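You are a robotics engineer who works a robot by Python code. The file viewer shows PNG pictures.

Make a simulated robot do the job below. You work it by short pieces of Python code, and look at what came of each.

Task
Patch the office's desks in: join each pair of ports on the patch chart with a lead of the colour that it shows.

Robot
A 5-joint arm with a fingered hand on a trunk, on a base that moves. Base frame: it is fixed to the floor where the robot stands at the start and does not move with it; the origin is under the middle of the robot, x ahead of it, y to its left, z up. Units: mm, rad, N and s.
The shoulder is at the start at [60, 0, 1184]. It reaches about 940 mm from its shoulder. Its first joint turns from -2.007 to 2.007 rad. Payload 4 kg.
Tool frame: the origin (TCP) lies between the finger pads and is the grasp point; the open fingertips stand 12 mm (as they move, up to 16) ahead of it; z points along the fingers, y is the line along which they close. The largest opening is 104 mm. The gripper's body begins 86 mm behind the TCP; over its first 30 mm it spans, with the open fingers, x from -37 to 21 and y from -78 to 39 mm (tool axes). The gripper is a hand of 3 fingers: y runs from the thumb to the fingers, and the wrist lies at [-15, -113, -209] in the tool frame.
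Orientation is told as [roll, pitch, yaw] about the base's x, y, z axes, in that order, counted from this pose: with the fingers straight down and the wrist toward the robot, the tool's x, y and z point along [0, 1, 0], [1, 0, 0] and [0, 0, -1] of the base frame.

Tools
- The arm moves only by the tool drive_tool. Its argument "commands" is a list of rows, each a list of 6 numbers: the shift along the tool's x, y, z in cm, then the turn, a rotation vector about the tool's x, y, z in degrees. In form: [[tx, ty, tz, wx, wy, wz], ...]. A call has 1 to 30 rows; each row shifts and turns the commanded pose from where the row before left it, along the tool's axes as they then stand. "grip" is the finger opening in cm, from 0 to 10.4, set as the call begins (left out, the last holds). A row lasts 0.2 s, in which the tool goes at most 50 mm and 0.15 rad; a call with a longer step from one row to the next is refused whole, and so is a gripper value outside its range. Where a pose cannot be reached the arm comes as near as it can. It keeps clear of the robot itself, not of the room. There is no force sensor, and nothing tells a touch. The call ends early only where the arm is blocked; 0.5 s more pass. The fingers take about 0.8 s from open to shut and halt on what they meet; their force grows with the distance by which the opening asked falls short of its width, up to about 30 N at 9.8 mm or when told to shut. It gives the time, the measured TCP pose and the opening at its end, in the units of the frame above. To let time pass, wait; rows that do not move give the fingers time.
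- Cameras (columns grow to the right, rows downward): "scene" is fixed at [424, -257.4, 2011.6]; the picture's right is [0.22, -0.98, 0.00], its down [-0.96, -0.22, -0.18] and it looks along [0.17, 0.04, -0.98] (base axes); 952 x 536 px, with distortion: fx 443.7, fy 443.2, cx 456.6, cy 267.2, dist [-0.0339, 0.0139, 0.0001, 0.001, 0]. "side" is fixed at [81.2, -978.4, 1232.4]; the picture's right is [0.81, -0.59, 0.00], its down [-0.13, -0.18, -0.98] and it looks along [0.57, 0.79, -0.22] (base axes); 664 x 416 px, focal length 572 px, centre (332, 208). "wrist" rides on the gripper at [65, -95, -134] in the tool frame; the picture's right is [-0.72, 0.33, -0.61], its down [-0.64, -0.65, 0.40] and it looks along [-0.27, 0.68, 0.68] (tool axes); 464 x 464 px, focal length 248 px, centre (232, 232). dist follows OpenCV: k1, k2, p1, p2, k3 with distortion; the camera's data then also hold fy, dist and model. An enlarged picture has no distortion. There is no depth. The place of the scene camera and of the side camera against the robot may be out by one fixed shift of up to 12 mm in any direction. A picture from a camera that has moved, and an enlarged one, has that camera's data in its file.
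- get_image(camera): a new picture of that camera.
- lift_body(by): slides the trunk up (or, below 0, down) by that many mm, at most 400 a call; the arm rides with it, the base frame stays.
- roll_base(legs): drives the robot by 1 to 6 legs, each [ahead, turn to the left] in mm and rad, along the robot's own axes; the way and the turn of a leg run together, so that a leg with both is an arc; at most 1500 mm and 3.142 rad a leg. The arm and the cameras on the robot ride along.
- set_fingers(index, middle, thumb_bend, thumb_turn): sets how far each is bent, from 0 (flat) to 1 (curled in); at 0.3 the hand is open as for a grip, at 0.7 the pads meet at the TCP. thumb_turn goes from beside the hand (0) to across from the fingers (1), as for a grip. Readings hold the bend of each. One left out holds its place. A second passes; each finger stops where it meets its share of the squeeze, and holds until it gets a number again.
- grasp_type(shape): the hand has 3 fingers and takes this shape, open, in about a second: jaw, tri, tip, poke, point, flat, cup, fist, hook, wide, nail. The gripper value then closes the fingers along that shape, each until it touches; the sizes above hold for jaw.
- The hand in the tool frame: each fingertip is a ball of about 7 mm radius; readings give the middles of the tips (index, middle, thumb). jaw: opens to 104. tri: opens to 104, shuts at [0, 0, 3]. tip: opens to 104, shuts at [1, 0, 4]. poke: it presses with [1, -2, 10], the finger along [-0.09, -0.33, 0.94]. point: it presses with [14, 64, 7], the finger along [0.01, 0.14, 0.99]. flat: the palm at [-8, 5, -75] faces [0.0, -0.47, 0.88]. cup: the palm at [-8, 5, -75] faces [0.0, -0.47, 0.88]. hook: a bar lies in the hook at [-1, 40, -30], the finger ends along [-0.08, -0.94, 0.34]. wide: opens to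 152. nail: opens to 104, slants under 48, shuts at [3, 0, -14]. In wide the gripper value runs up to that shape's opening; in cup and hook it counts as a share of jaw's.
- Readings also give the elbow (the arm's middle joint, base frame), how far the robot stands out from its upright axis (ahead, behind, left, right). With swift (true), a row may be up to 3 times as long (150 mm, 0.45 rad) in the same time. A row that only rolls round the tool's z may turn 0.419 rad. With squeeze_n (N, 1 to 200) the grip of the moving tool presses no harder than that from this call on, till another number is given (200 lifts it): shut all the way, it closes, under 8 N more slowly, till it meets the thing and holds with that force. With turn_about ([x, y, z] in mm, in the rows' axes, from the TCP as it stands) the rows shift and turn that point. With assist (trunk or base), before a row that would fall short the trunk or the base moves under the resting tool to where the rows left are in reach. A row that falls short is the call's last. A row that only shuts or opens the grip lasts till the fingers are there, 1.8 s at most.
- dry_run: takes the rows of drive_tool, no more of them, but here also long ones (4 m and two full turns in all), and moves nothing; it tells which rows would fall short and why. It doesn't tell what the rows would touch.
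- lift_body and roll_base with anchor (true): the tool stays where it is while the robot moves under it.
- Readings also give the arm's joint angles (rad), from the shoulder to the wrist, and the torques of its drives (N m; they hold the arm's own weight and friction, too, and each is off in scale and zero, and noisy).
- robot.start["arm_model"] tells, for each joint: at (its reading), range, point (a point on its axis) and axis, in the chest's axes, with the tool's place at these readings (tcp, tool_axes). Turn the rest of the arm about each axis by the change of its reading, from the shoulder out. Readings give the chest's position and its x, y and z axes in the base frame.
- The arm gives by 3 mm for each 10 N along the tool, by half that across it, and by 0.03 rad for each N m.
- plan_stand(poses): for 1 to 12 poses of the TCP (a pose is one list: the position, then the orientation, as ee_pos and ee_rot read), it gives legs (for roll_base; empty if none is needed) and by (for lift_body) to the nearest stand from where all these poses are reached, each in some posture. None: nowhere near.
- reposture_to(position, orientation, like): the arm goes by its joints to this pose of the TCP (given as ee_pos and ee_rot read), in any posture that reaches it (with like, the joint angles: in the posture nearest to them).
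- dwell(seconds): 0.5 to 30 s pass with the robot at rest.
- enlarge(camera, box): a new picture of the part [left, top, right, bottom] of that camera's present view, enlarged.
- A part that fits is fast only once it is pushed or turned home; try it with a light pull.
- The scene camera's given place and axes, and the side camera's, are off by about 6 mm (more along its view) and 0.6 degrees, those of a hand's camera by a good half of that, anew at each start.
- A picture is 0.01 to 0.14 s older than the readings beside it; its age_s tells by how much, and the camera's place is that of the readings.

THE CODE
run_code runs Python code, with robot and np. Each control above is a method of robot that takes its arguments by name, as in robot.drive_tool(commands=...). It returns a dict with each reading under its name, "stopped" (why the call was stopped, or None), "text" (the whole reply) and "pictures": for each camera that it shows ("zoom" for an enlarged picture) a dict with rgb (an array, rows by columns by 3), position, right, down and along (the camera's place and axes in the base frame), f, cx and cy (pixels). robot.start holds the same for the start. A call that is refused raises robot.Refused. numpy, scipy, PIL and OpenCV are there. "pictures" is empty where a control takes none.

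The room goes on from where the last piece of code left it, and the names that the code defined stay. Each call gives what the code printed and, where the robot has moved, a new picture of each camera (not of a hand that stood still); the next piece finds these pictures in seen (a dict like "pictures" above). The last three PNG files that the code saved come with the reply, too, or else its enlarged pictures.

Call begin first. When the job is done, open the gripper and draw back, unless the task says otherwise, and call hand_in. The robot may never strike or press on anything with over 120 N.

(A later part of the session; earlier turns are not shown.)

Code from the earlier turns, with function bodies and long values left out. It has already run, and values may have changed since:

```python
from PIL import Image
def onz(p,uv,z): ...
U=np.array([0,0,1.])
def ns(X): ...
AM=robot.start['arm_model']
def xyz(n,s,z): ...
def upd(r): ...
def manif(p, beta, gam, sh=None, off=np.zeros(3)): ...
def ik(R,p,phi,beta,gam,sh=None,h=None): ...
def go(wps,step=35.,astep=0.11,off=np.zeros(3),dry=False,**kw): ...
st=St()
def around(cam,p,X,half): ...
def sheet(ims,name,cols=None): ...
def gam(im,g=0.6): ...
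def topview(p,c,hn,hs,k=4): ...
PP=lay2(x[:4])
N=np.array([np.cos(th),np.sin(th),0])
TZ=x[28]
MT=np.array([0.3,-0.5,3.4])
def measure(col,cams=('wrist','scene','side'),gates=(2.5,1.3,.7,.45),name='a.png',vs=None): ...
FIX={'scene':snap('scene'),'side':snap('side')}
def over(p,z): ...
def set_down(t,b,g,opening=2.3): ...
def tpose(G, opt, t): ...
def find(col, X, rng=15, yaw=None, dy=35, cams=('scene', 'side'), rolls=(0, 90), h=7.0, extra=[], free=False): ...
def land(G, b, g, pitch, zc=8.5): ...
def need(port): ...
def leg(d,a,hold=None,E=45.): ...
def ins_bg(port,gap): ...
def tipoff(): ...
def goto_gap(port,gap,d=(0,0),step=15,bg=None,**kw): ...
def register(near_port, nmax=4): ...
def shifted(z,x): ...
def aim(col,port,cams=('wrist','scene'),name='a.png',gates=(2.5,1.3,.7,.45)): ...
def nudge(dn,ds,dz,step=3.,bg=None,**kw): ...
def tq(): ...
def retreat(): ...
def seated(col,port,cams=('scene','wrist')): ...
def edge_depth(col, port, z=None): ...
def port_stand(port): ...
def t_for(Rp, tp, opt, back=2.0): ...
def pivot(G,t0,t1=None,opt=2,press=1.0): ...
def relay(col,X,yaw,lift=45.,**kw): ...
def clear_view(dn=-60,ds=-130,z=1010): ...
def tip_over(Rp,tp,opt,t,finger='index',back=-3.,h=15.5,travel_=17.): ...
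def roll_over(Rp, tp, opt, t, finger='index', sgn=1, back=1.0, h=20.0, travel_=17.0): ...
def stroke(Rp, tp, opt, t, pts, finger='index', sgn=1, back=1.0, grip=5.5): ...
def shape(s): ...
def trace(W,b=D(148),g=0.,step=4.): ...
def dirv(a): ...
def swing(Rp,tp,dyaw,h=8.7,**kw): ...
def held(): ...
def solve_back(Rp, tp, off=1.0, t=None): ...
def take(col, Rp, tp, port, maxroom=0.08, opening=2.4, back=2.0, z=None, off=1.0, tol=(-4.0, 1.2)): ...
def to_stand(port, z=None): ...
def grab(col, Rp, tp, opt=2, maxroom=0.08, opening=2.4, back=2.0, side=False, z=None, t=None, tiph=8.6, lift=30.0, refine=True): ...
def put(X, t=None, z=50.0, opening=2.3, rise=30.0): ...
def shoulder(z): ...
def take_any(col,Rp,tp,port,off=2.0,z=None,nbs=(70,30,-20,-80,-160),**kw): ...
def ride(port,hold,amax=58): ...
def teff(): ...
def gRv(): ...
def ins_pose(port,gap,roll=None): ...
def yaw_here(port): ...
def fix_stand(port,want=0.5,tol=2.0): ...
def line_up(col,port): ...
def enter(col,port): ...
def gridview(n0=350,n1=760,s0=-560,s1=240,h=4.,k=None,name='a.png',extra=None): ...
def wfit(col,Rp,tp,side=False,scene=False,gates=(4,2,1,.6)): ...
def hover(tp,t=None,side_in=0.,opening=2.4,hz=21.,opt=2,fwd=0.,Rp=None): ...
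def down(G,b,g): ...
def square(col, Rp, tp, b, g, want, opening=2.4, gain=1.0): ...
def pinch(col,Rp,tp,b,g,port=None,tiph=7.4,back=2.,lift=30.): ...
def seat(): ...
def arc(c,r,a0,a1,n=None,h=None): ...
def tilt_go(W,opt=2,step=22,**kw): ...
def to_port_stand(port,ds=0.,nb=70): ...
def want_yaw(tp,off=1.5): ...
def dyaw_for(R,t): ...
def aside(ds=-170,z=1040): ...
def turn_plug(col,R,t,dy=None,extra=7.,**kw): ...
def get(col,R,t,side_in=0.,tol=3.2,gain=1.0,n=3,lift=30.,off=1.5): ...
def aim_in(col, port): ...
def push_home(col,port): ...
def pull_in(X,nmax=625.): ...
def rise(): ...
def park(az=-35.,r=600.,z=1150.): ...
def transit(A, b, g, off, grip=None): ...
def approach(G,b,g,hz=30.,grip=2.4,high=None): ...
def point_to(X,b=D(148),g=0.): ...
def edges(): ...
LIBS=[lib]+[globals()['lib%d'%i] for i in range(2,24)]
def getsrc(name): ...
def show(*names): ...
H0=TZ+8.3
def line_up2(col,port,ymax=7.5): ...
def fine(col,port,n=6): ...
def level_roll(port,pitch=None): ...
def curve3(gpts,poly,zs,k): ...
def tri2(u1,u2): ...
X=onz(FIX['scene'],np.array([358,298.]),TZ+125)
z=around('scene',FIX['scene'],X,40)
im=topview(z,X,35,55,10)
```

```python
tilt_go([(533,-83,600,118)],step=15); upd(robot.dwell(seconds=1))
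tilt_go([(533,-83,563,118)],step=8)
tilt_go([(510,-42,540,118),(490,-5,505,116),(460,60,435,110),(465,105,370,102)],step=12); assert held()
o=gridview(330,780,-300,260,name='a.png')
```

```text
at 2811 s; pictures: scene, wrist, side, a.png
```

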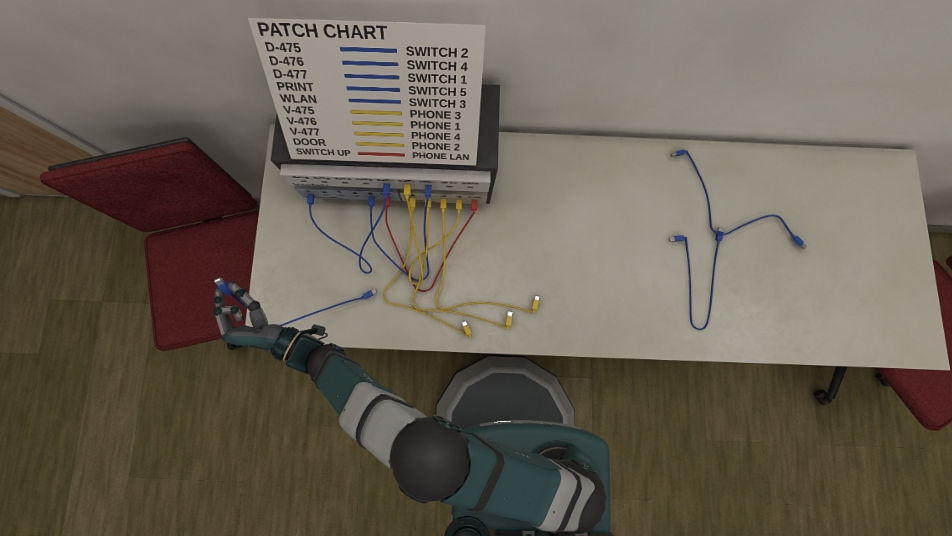

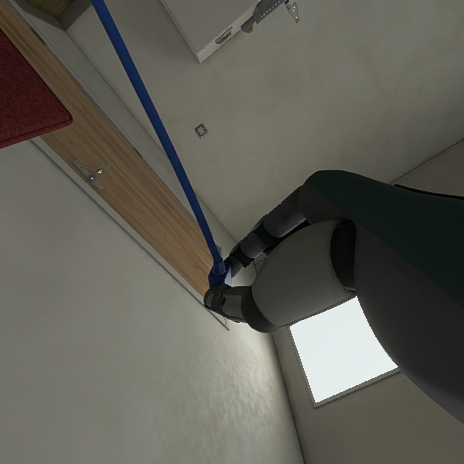

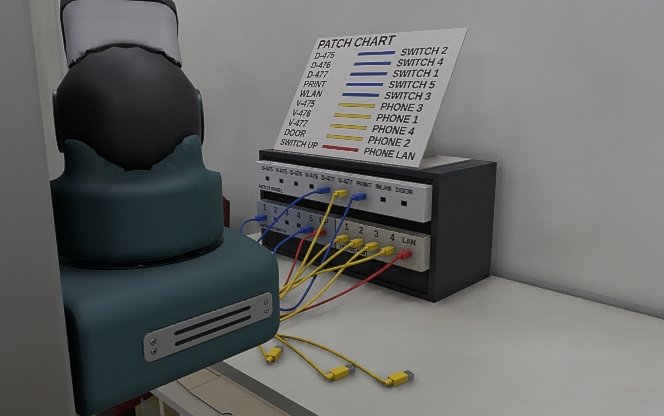

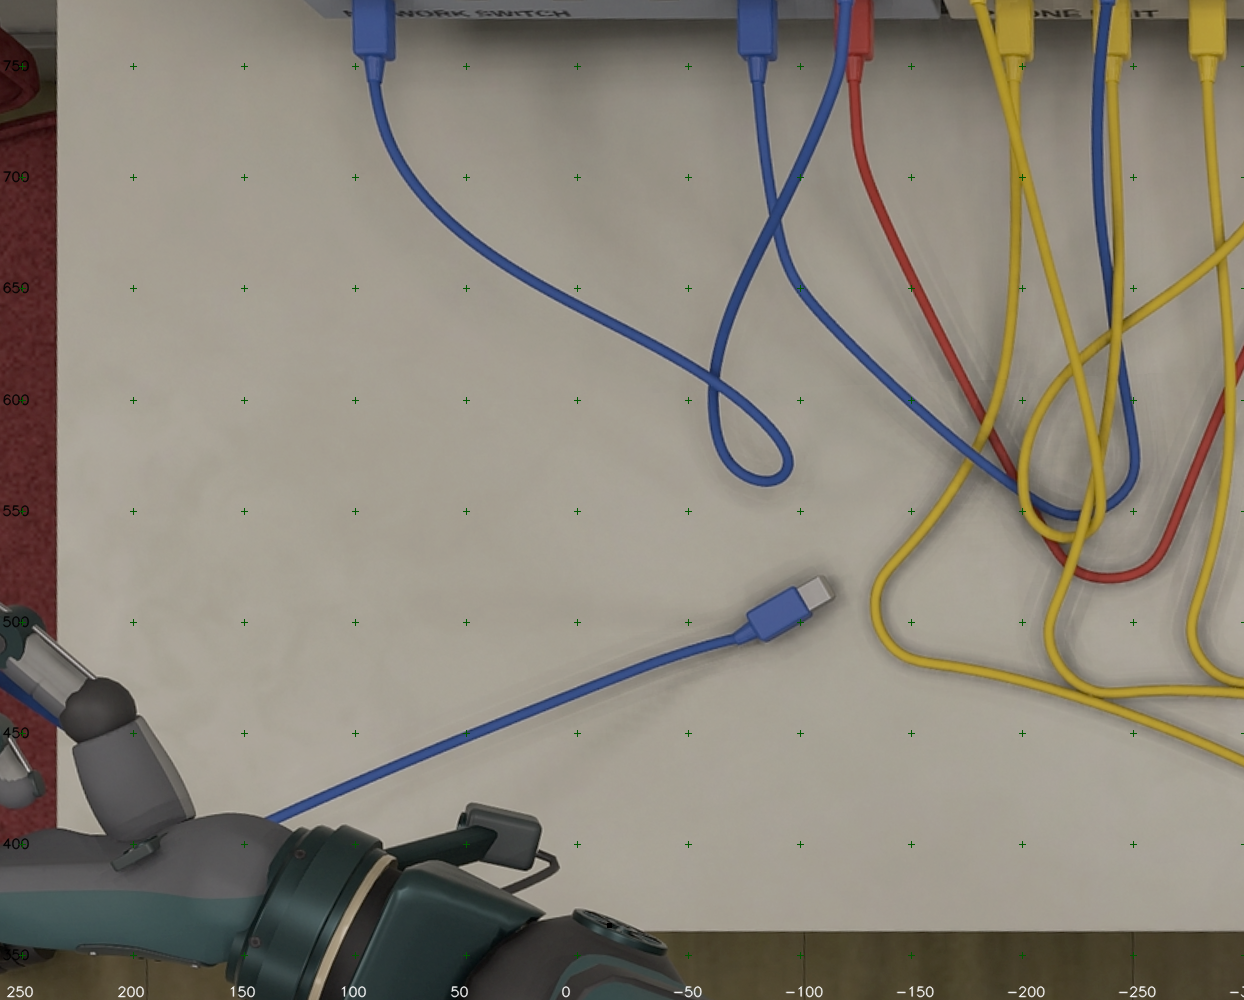

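```python
tilt_go([(545,100,315,92),(620,72,240,77),(665,40,175,62),(690,22,128,52)],step=16); assert held()
measure('b',cams=('wrist','scene'),name='b.png',gates=(4,2,1,.5)); seat(); print(yaw_here('S2'))
o=gridview(330,780,-300,260,name='a.png')
```

```text
plug [690.2  20.4 945.8] ypr [ 2.  -6.1 -1.4] in tool [ 1.8 -0.3  5.5] ([76, 81], [0.25, 0.11])
seat: along -0.6, over the middle 1.8, skew -1.4, t_eff 45.9
(np.float64(-0.5014343993496075), np.float64(649.987151633604))
at 2816 s; pictures: scene, wrist, side, b.png, a.png
```

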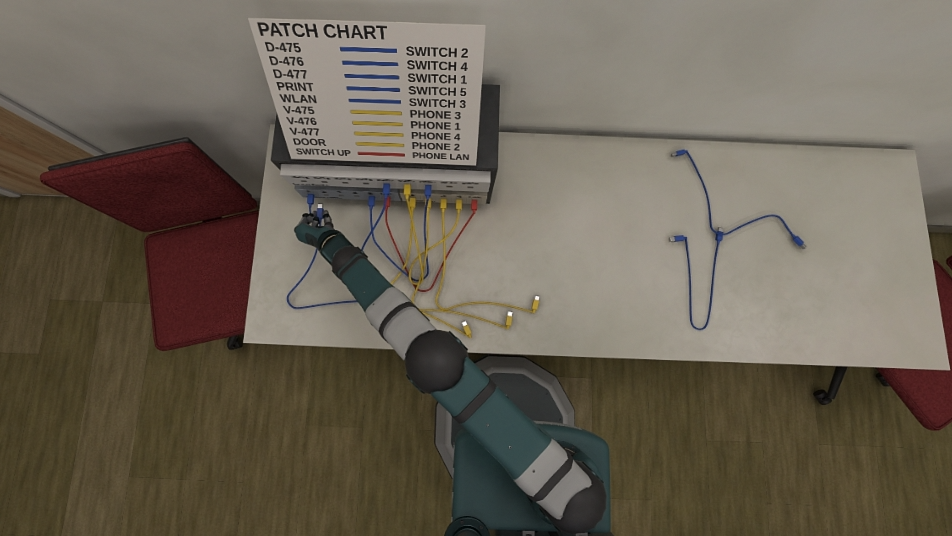

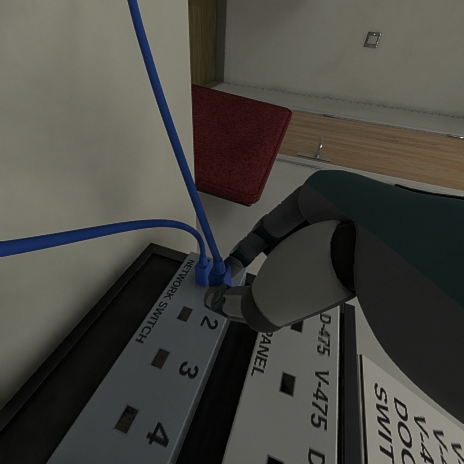

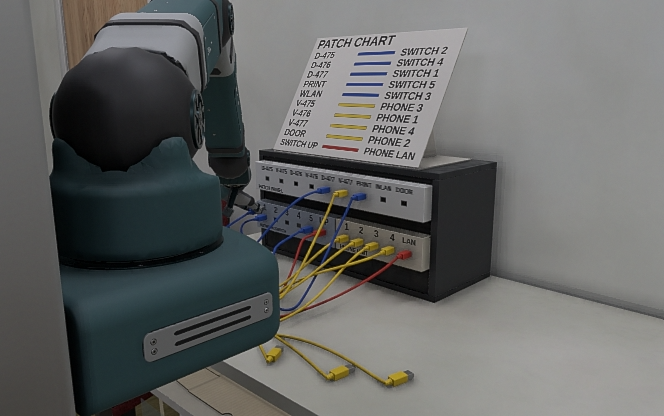

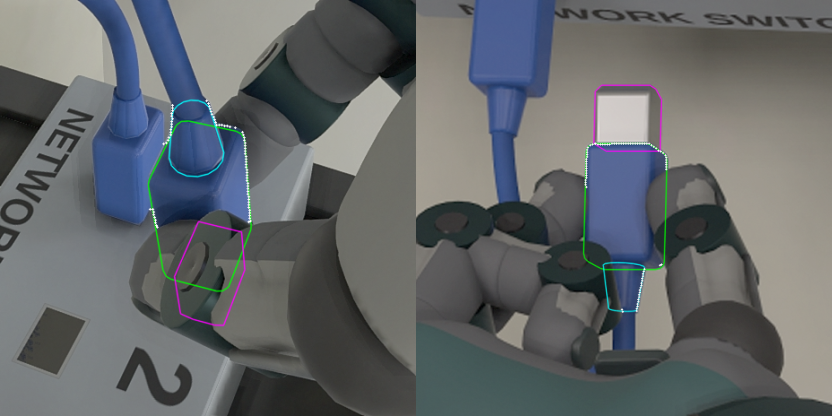

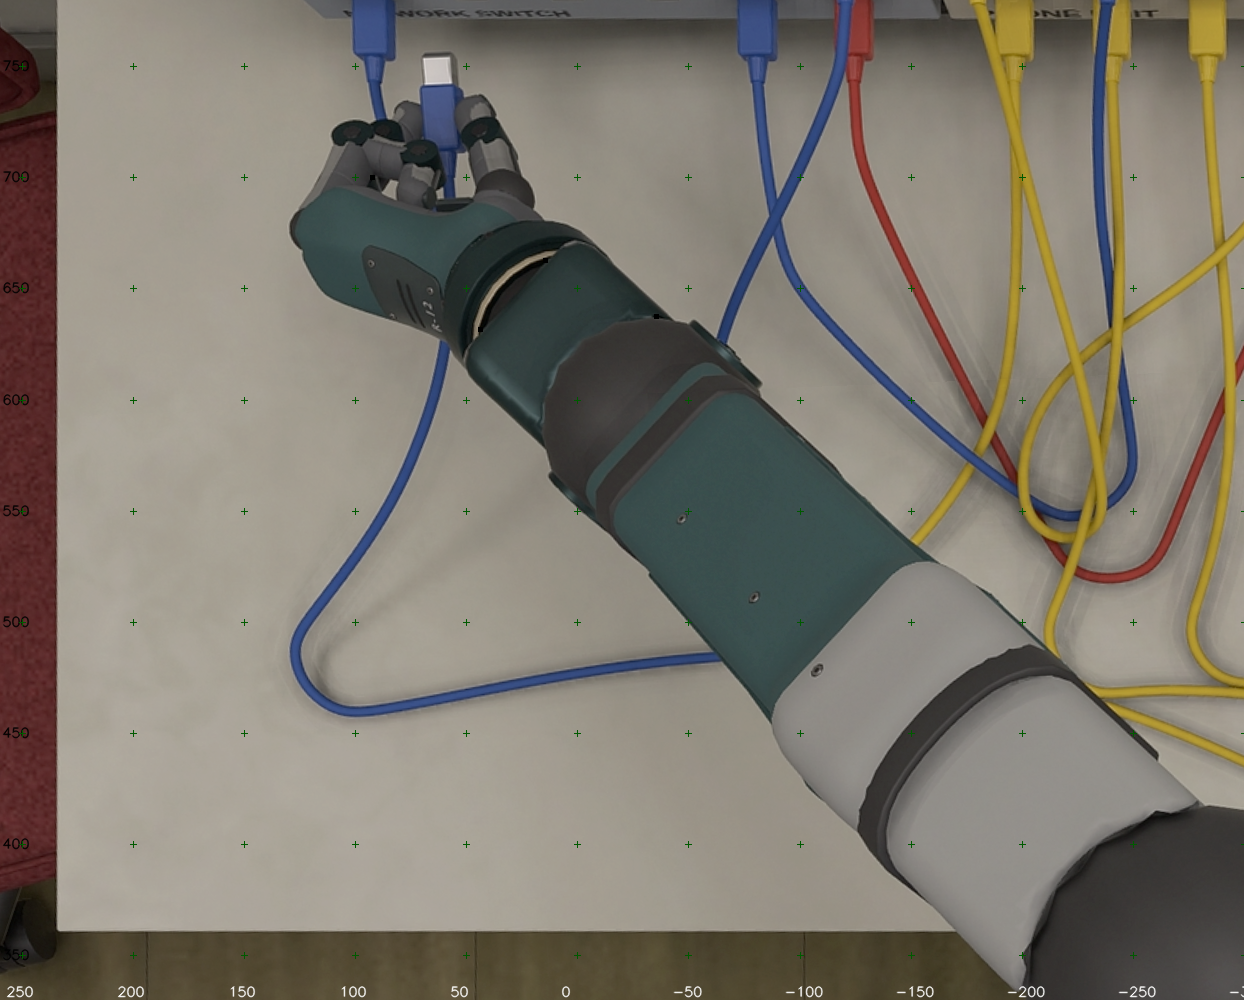

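```python
lib25='''
def line_up3(col,port):
    shoulder(PP[port][2]+165); goto_gap(port,35,step=20,d=(0,6)); goto_gap(port,12); e,a=aim(col,port,name=None)
    if abs((a[2]+90)%180-90)>2.0 or a[1]>2:
        e,a=aim(col,port,name=None); x=level_roll(port,min(a[1],0)); goto_gap(port,9,bg=tuple(x))
    fine(col,port); a=st.a; sheet(st.ims,'a.png')
    if abs(a[0])>6 or a[1]>3.5 or a[1]<-25 or abs((a[2]+90)%180-90)>4: raise RuntimeError('angles')
'''
exec(lib25); LIBS.append(lib25)
line_up3('b','S2')
```

```text
tip [-10.91  -0.8    0.03] ypr [ 0.2 -4.5  0.6] reg 4 ([100, 69], [0.12, 0.11])
tip [-10.94  -0.87   0.16] ypr [ 0.1 -4.6  0.7] reg 4 ([98, 70], [0.12, 0.09])
tip [-5.08 -0.19  0.04] ypr [-0.1 -4.6  0.2] reg 4 ([93, 77], [0.12, 0.11])
tip [-1.11 -0.61 -0.2 ] ypr [-0.2 -4.5  0.2] reg 4 ([97, 79], [0.11, 0.1])
tip [-1.2  -0.66 -0.09] ypr [-0.3 -4.7 -0. ] reg 4 ([98, 74], [0.12, 0.11])
tip [-1.28  0.67  0.71] ypr [-0.2 -4.7 -0.1] reg 4 ([99, 73], [0.1, 0.09])
tip [-1.2  -0.22  0.4 ] ypr [-0.2 -4.5  0.1] reg 4 ([99, 76], [0.12, 0.11])
at 2823 s; pictures: scene, wrist, side, a.png
```

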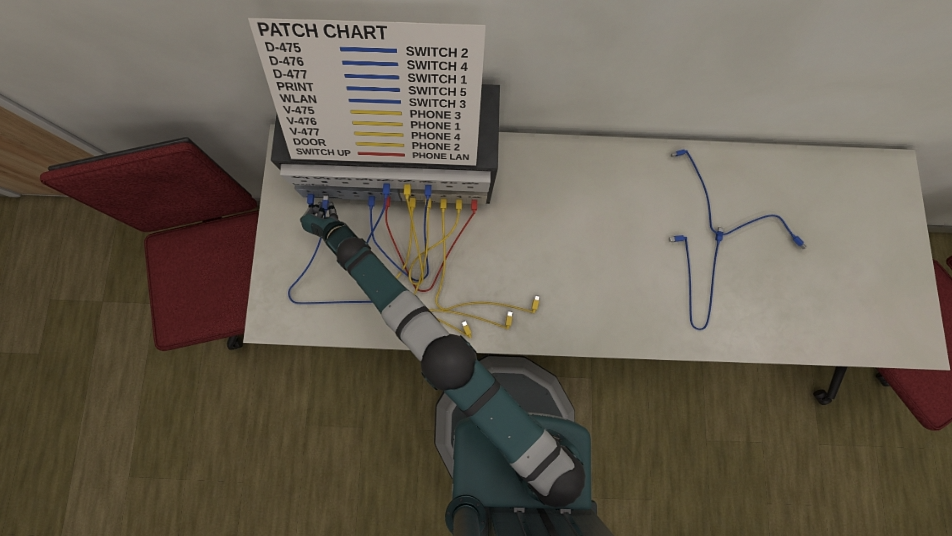

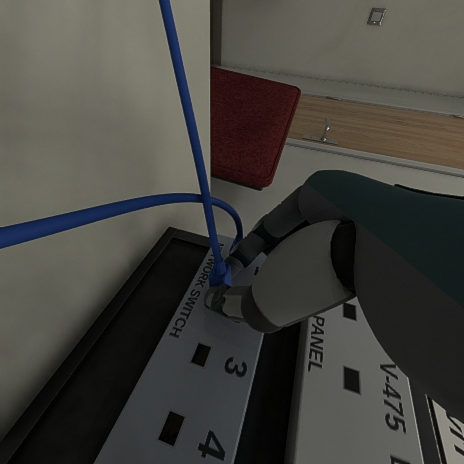

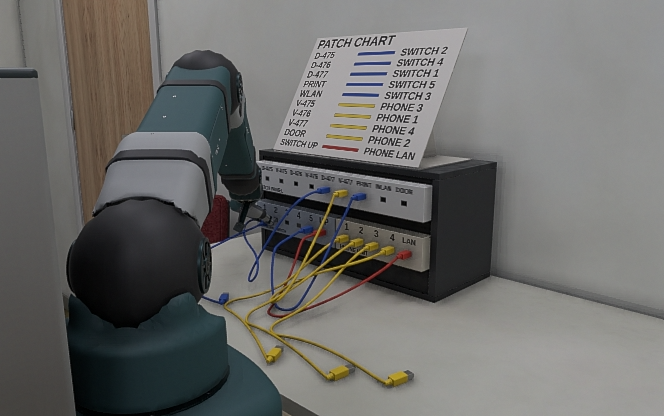

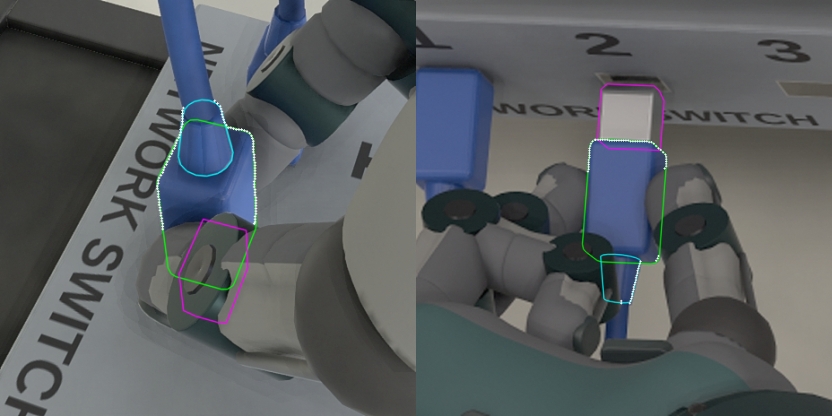

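```python
enter('b','S2'); push_home('b','S2'); park(10,560,1120); edges(); o=gridview(350,780,-600,240,name='b.png')
```

```text
tip [ 2.43 -0.08  0.05] ypr [-1.2 -5.2  0.7] reg 4 ([103, 74], [0.12, 0.12])
tip [ 3.48 -0.13  0.07] ypr [-2.9  0.8  0.4] reg 3 ([93, 70], [0.12, 0.12])
 J1 0.6
tip [6.09 0.   0.09] ypr [-0.4  0.  -1.8] reg 3 ([96, 77], [0.12, 0.12])
 J1 3.4 edge -7.3
tip [8.49 0.02 0.08] ypr [-1.6  0.4 -1.2] reg 3 ([95, 75], [0.13, 0.13])
 J1 6.2 edge -4.9
tip [13.52 -0.04  0.26] ypr [-0.8 -0.2 -1.5] reg 3 ([96, 76], [0.13, 0.1])
 J1 7.4 edge 0.2
 pull J1 -0.7 edge 0.2
S2 edge after release 0.2
{'D477': -0.1, 'V477': 0.1, 'PRINT': -0.0, 'S1': 0.1, 'S2': 0.2, 'S5': -0.0, 'UP': -0.5, 'P1': 0.1, 'P2': -12.1, 'P3': 0.2, 'P4': -0.0, 'LAN': 0.1}
at 2842 s; pictures: scene, wrist, side, a.png, b.png
```

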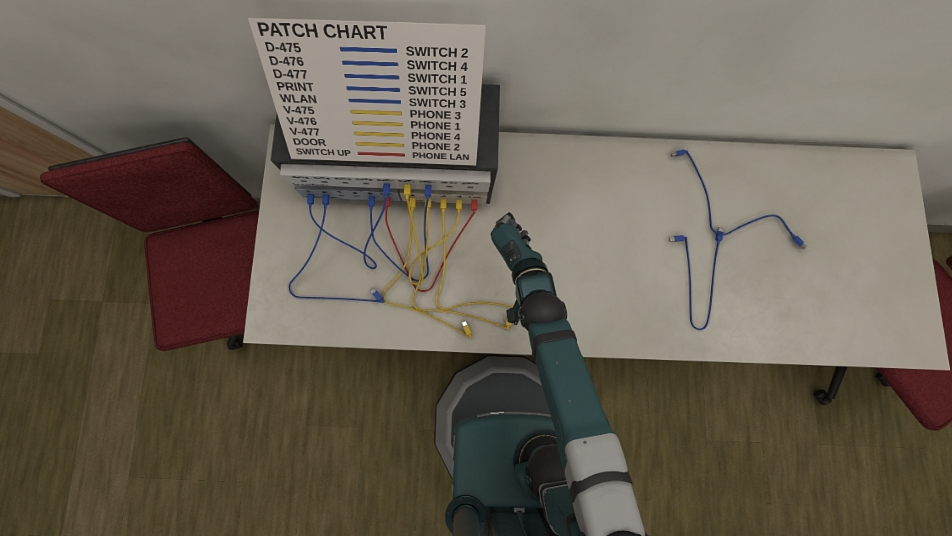

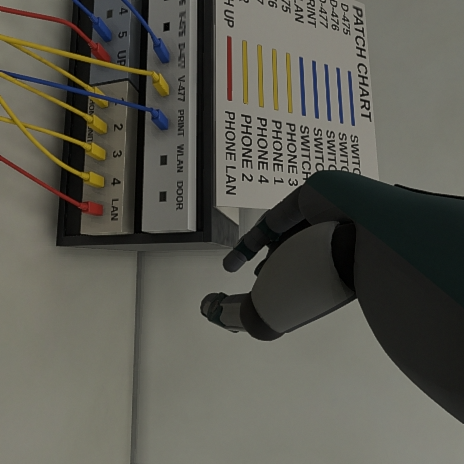

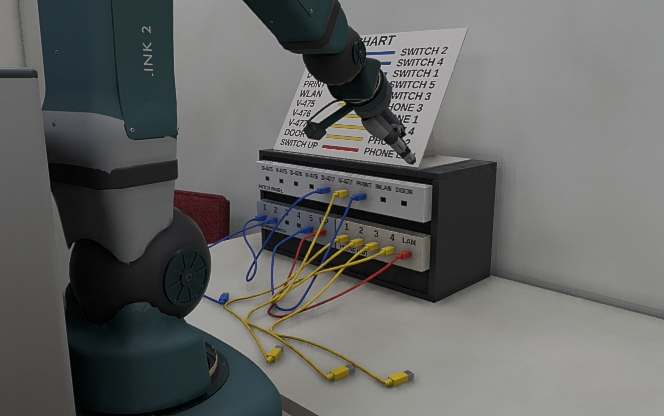

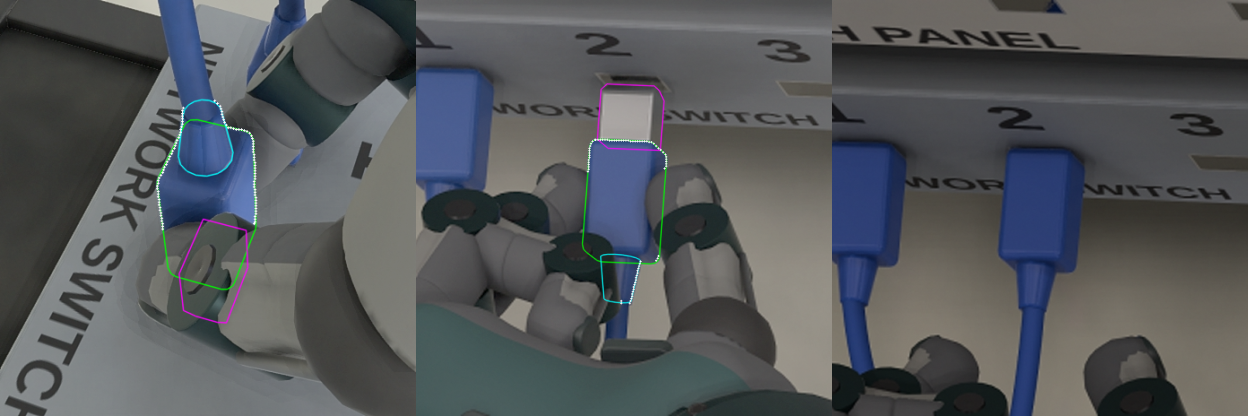

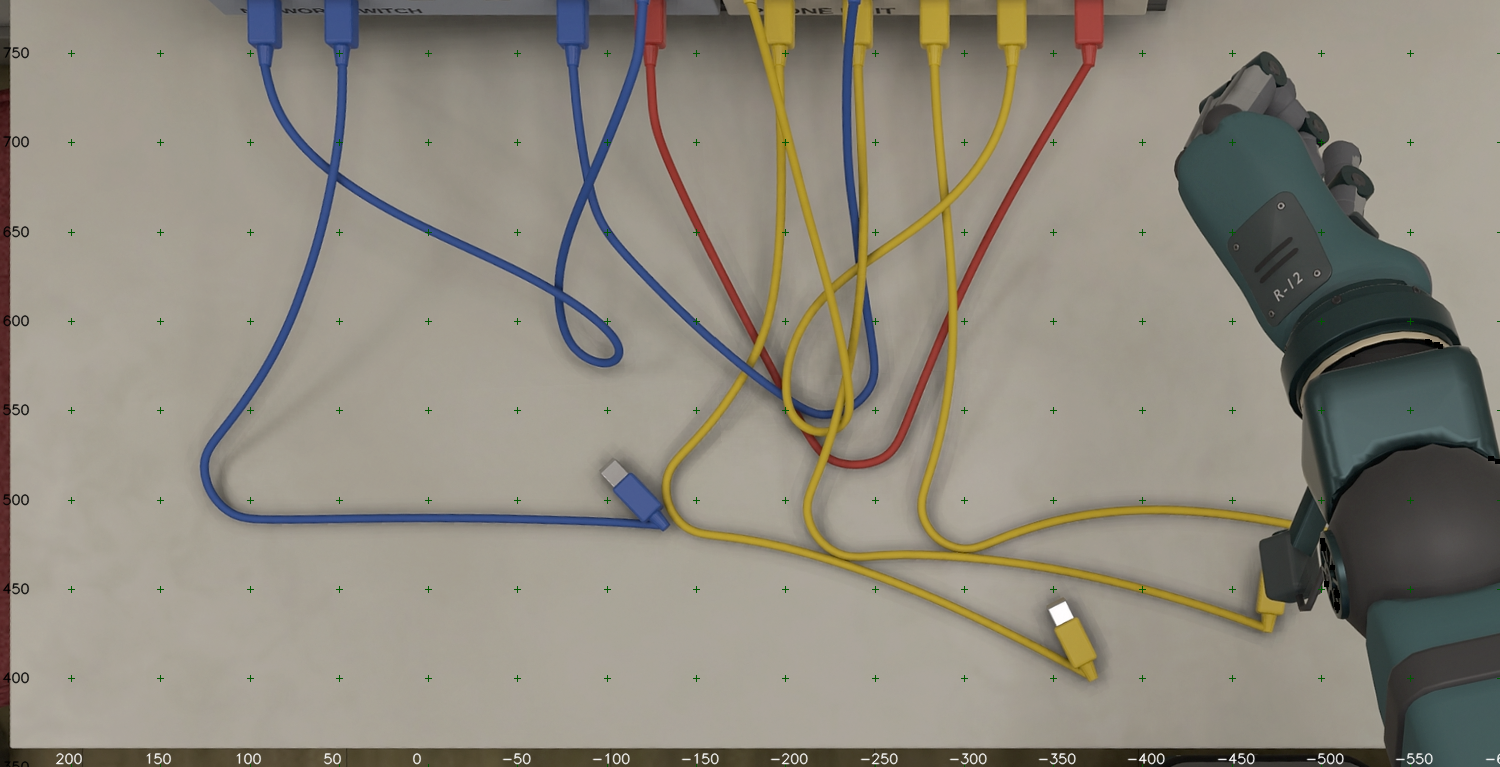

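```python
shoulder(1120)
trace([xyz(522,92,H0),xyz(507,112,H0),xyz(494,142,H0)],step=4)
park(10,560,1120); o=gridview(350,780,-300,240,name='a.png')
```

```text
down err [-0.56 -0.06 -0.03]
at 2865 s; pictures: scene, wrist, side, a.png
```

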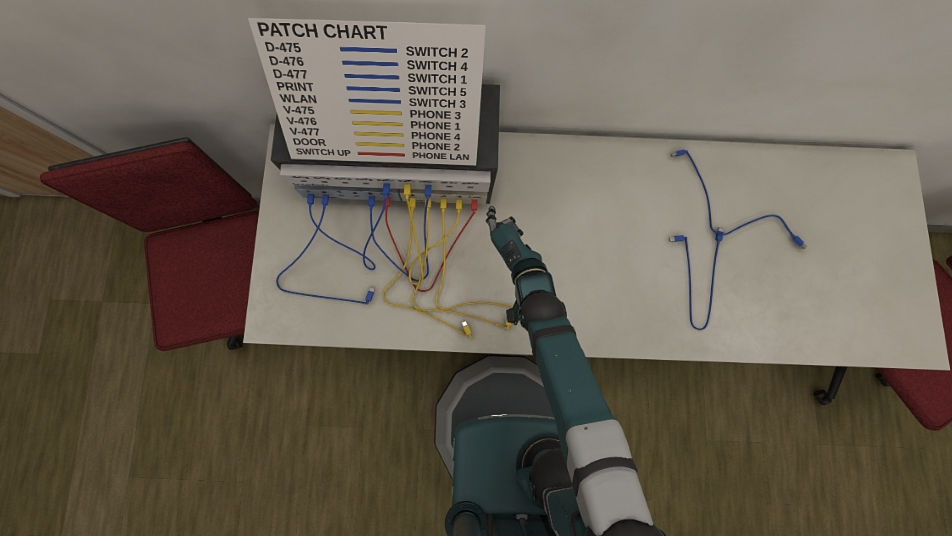

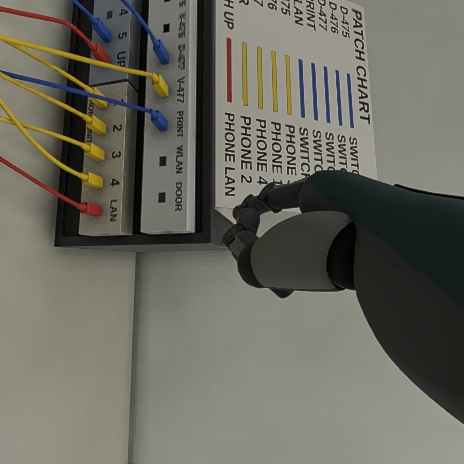

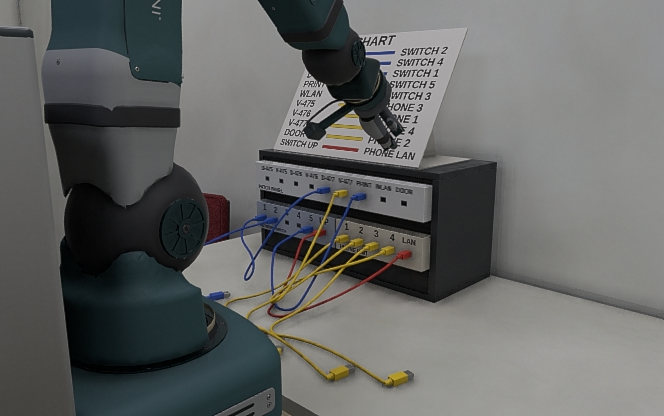

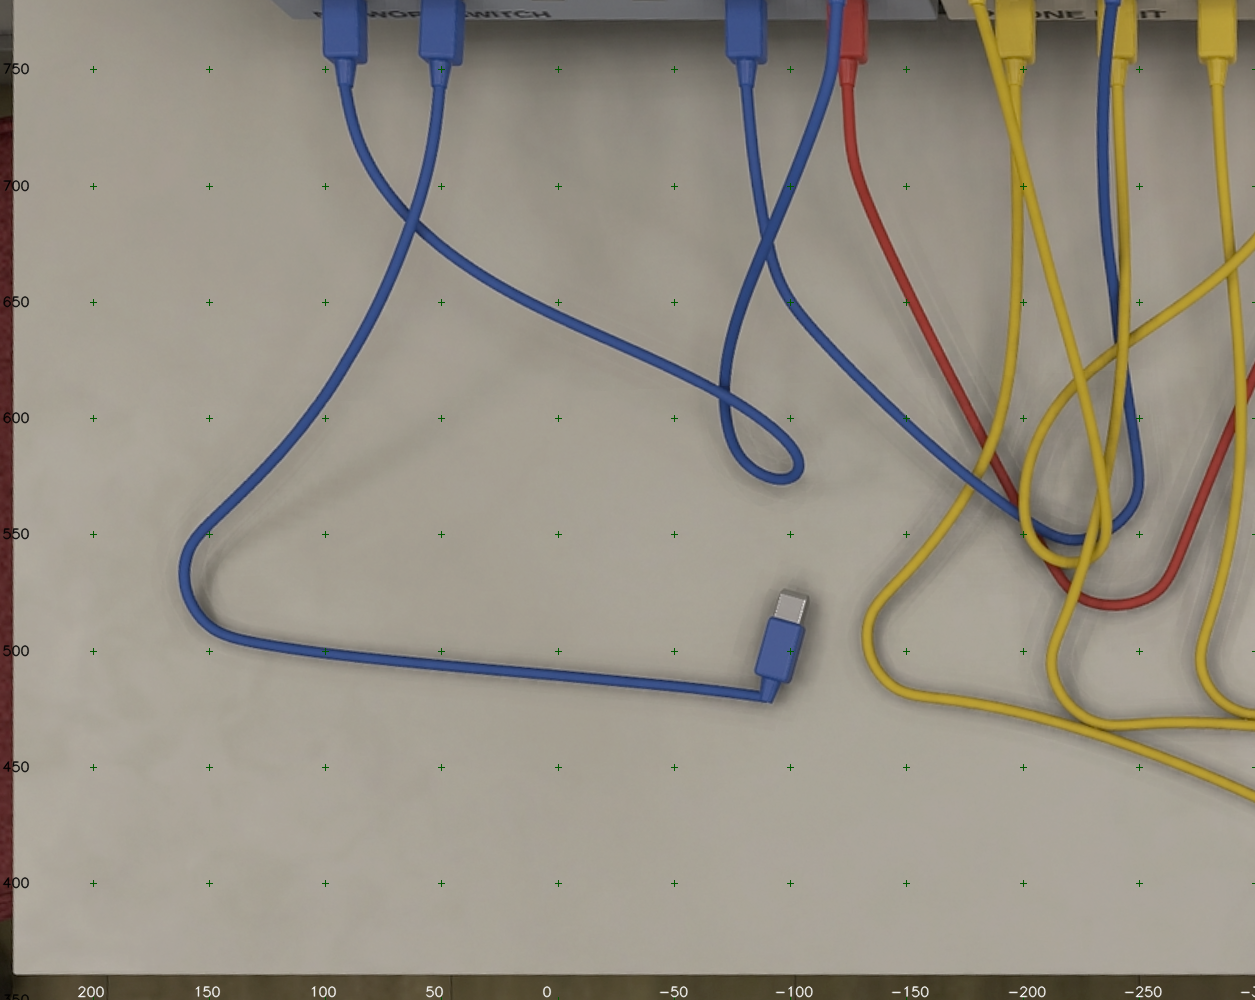

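```python
R,t=find('b',xyz(501,-95,TZ+6),rng=10,yaw=-14,dy=20,cams=('scene',),rolls=(0,90)); print(want_yaw(t))
R,t=turn_plug('b',R,t,extra=5.); print(want_yaw(t))
get('b',R,t); assert seat()[1]<3.3
```

```text
found b [500.24 -95.94 827.21] ypr [-16.39  -3.89  75.89] det 0.93 n [150] score 139
10.684312298016728
swing by 28
down err [0.41 0.52 0.28]
found b [499.99 -83.42 825.91] ypr [18.14  0.08  8.1 ] det 0.91 n [159] score 129
11.447966492388607
hand yaw 9.4
wfit [500.77 -81.82 825.7 ] [17.06 -0.33 -0.71] [167]
down err [-0.34  0.62 -0.33]
wfit [502.87 -83.58 825.54] [ 9.82 -0.74 -0.08] [182]
wfit [500.26 -85.85 826.2 ] [10.61 -0.06 -1.33] [178, 63]
err [-0.18  0.65 -0.94]
plug [498.8 -86.7 856.8] ypr [10.9  1.  -1.7] in tool [ 1.5 -1.8  4.5] ([76, 71], [0.22, 0.11])
seat: along -0.8, over the middle 1.7, skew 1.1, t_eff 53.0
seat: along -0.8, over the middle 1.7, skew 1.1, t_eff 53.0
at 2896 s; pictures: scene, wrist, side, b.png
```

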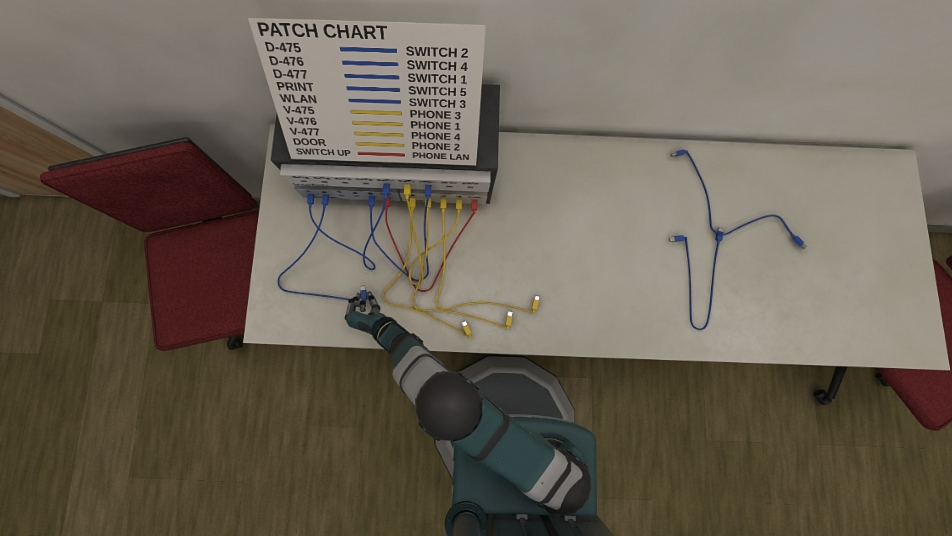

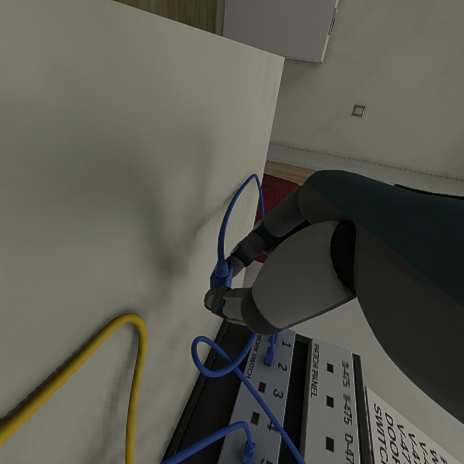

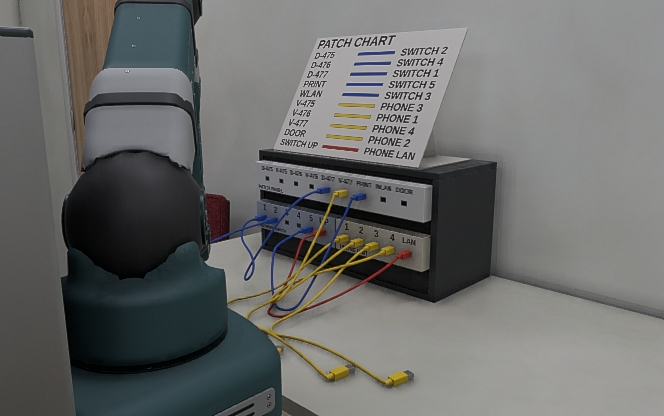

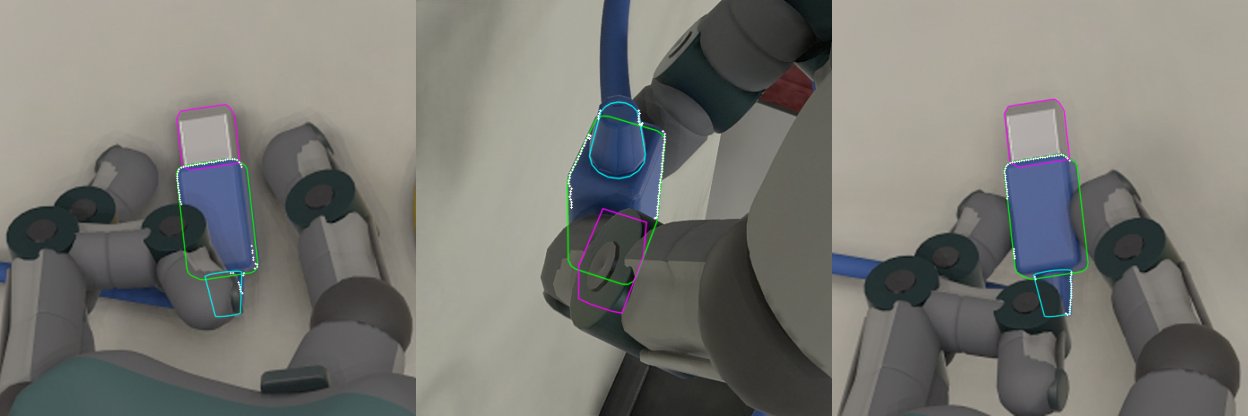

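```python
tilt_go([(500,-80,100,52),(530,-30,185,52),(610,25,220,52),(670,47,205,52)],step=20); assert held()
print(yaw_here('D475')); line_up3('b','D475')
```

```text
(np.float64(3.706320687229064), np.float64(651.4073383164259))
tip [-9.52  3.58  2.02] ypr [ 6.6 -1.9  0.5] reg 2 ([85, 95], [0.14, 0.17])
tip [-9.41  3.66  1.72] ypr [ 6.6 -1.9  0.4] reg 2 ([92, 93], [0.15, 0.15])
tip [-4.39  0.86  0.22] ypr [ 6.3 -2.1  0.3] reg 2 ([88, 94], [0.14, 0.16])
tip [-2.53 -0.52  0.22] ypr [ 4.1 -2.5 -1.5] reg 2 ([94, 89], [0.16, 0.1])
at 2906 s; pictures: scene, wrist, side, a.png
```

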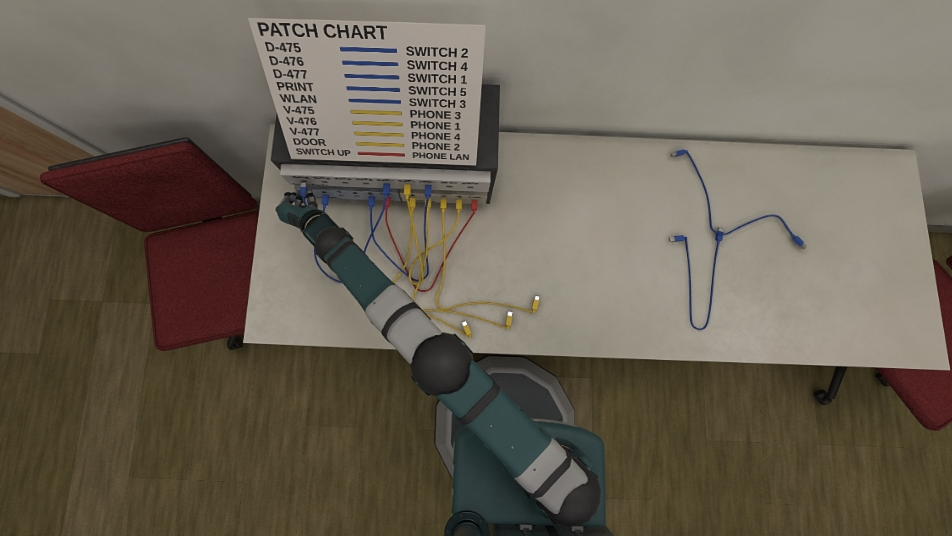

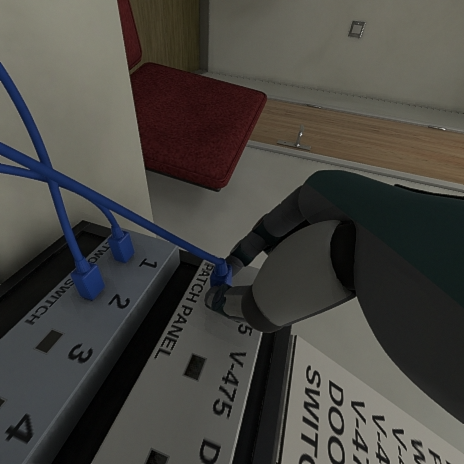

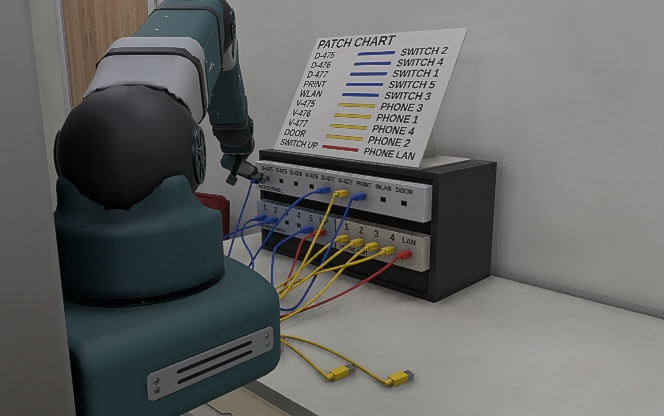

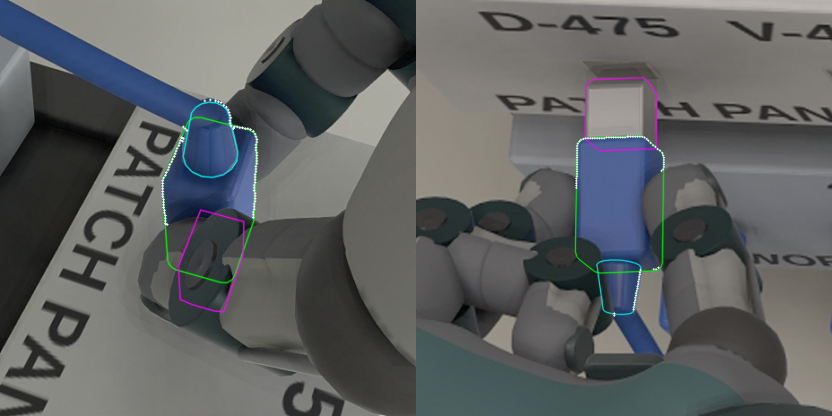

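```python
enter('b','D475'); push_home('b','D475'); park(10,560,1120); edges(); o=gridview(350,780,-600,240,name='b.png')
```

```text
tip [3.27 0.34 0.03] ypr [ 3.6 -3.  -0.5] reg 2 ([96, 82], [0.15, 0.13])
 J1 1.0
tip [7.11 0.22 0.01] ypr [ 2.6 -2.1 -0.9] reg 2 ([92, 85], [0.16, 0.11])
 J1 1.6 edge -6.7
tip [8.49 0.22 0.02] ypr [ 2.1  0.4 -2.2] reg 2 ([96, 86], [0.19, 0.13])
 J1 4.8 edge -4.9
tip [13.4   0.36  0.08] ypr [ 1.6 -0.2 -1.7] reg 2 ([91, 83], [0.18, 0.11])
 J1 5.5 edge -0.0
 pull J1 -2.0 edge -0.0
D475 edge after release -0.0
{'D475': -0.0, 'D477': -0.1, 'V477': 0.1, 'PRINT': -0.0, 'S1': 0.1, 'S2': -0.5, 'S5': -0.0, 'UP': -0.5, 'P1': 0.1, 'P2': -12.1, 'P3': 0.2, 'P4': -0.0, 'LAN': 0.1}
at 2923 s; pictures: scene, wrist, side, a.png, b.png
```

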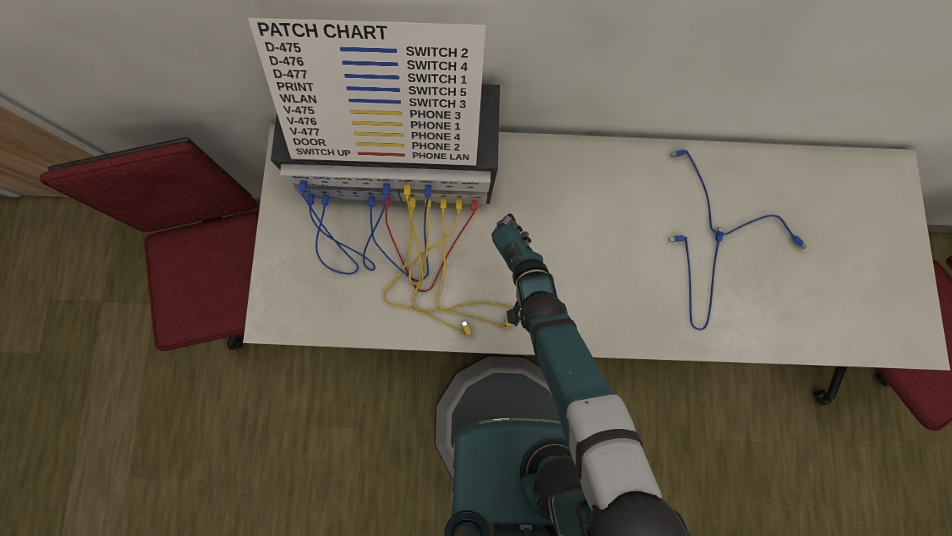

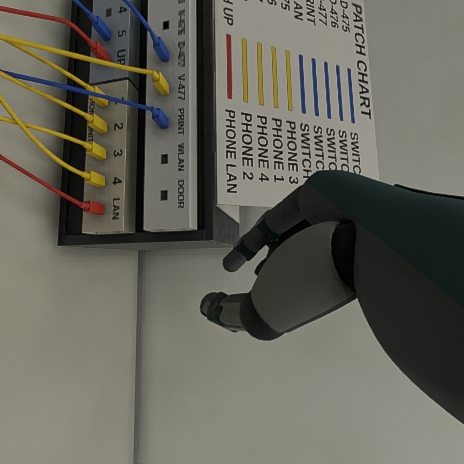

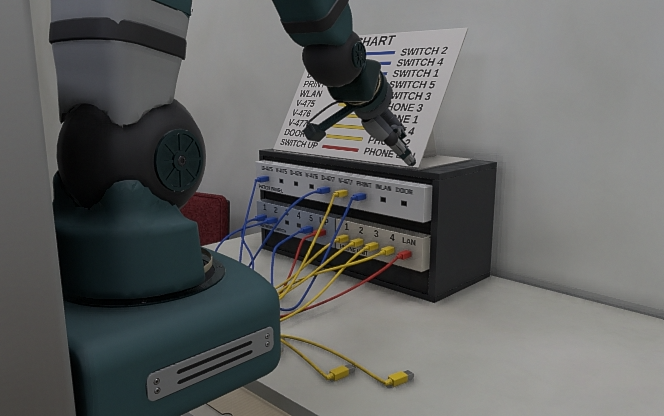

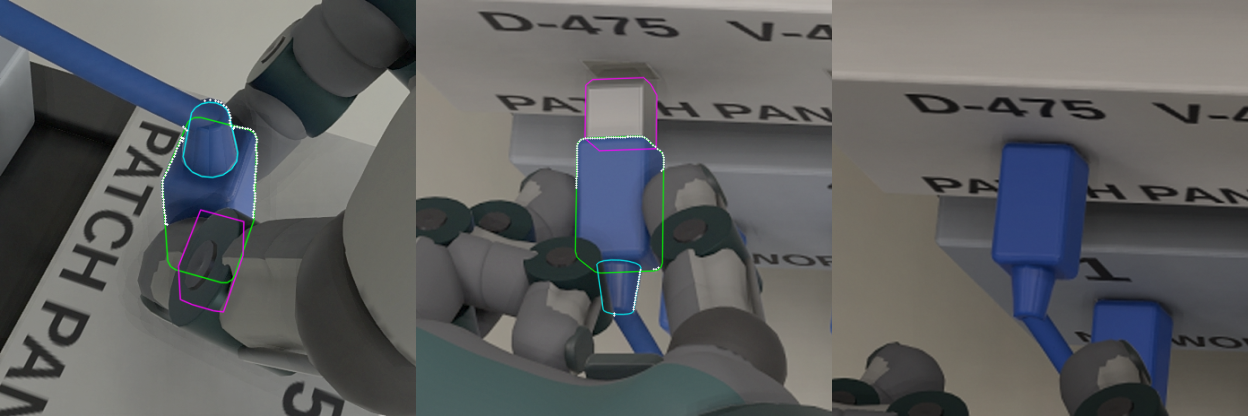

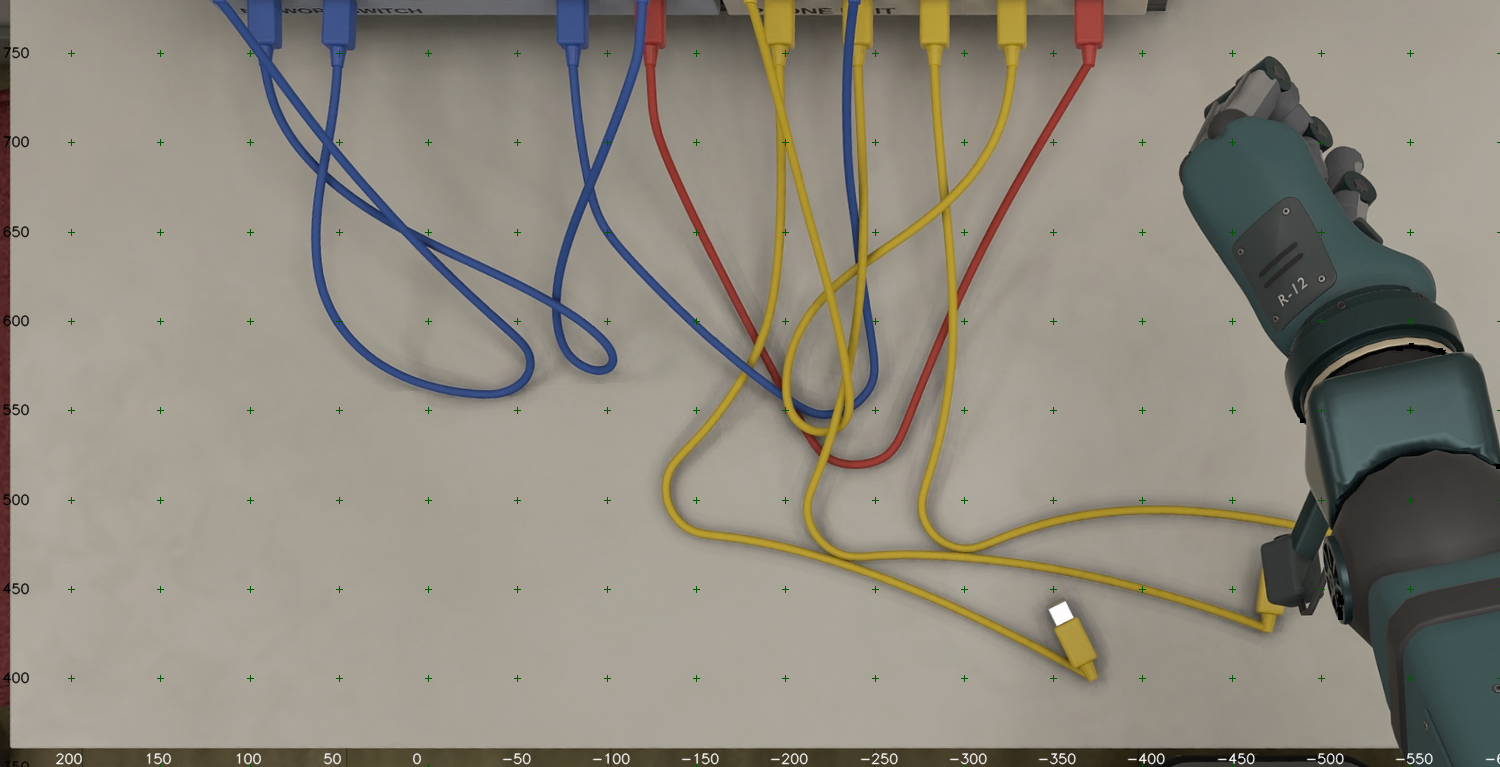

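```python
shoulder(1110)
H1=TZ+9.5
trace([xyz(566,-72,H1),xyz(572,-45,H1),xyz(572,0,H1),xyz(572,50,H1),xyz(575,105,H1)],step=6)
go([(st.p-N*50+U*20,None,None)],step=15)
park(10,560,1120); o=gridview(350,780,-300,240,name='a.png')
```

```text
down err [-1.41 -1.32  1.24]
at 2950 s; pictures: scene, wrist, side, a.png
```

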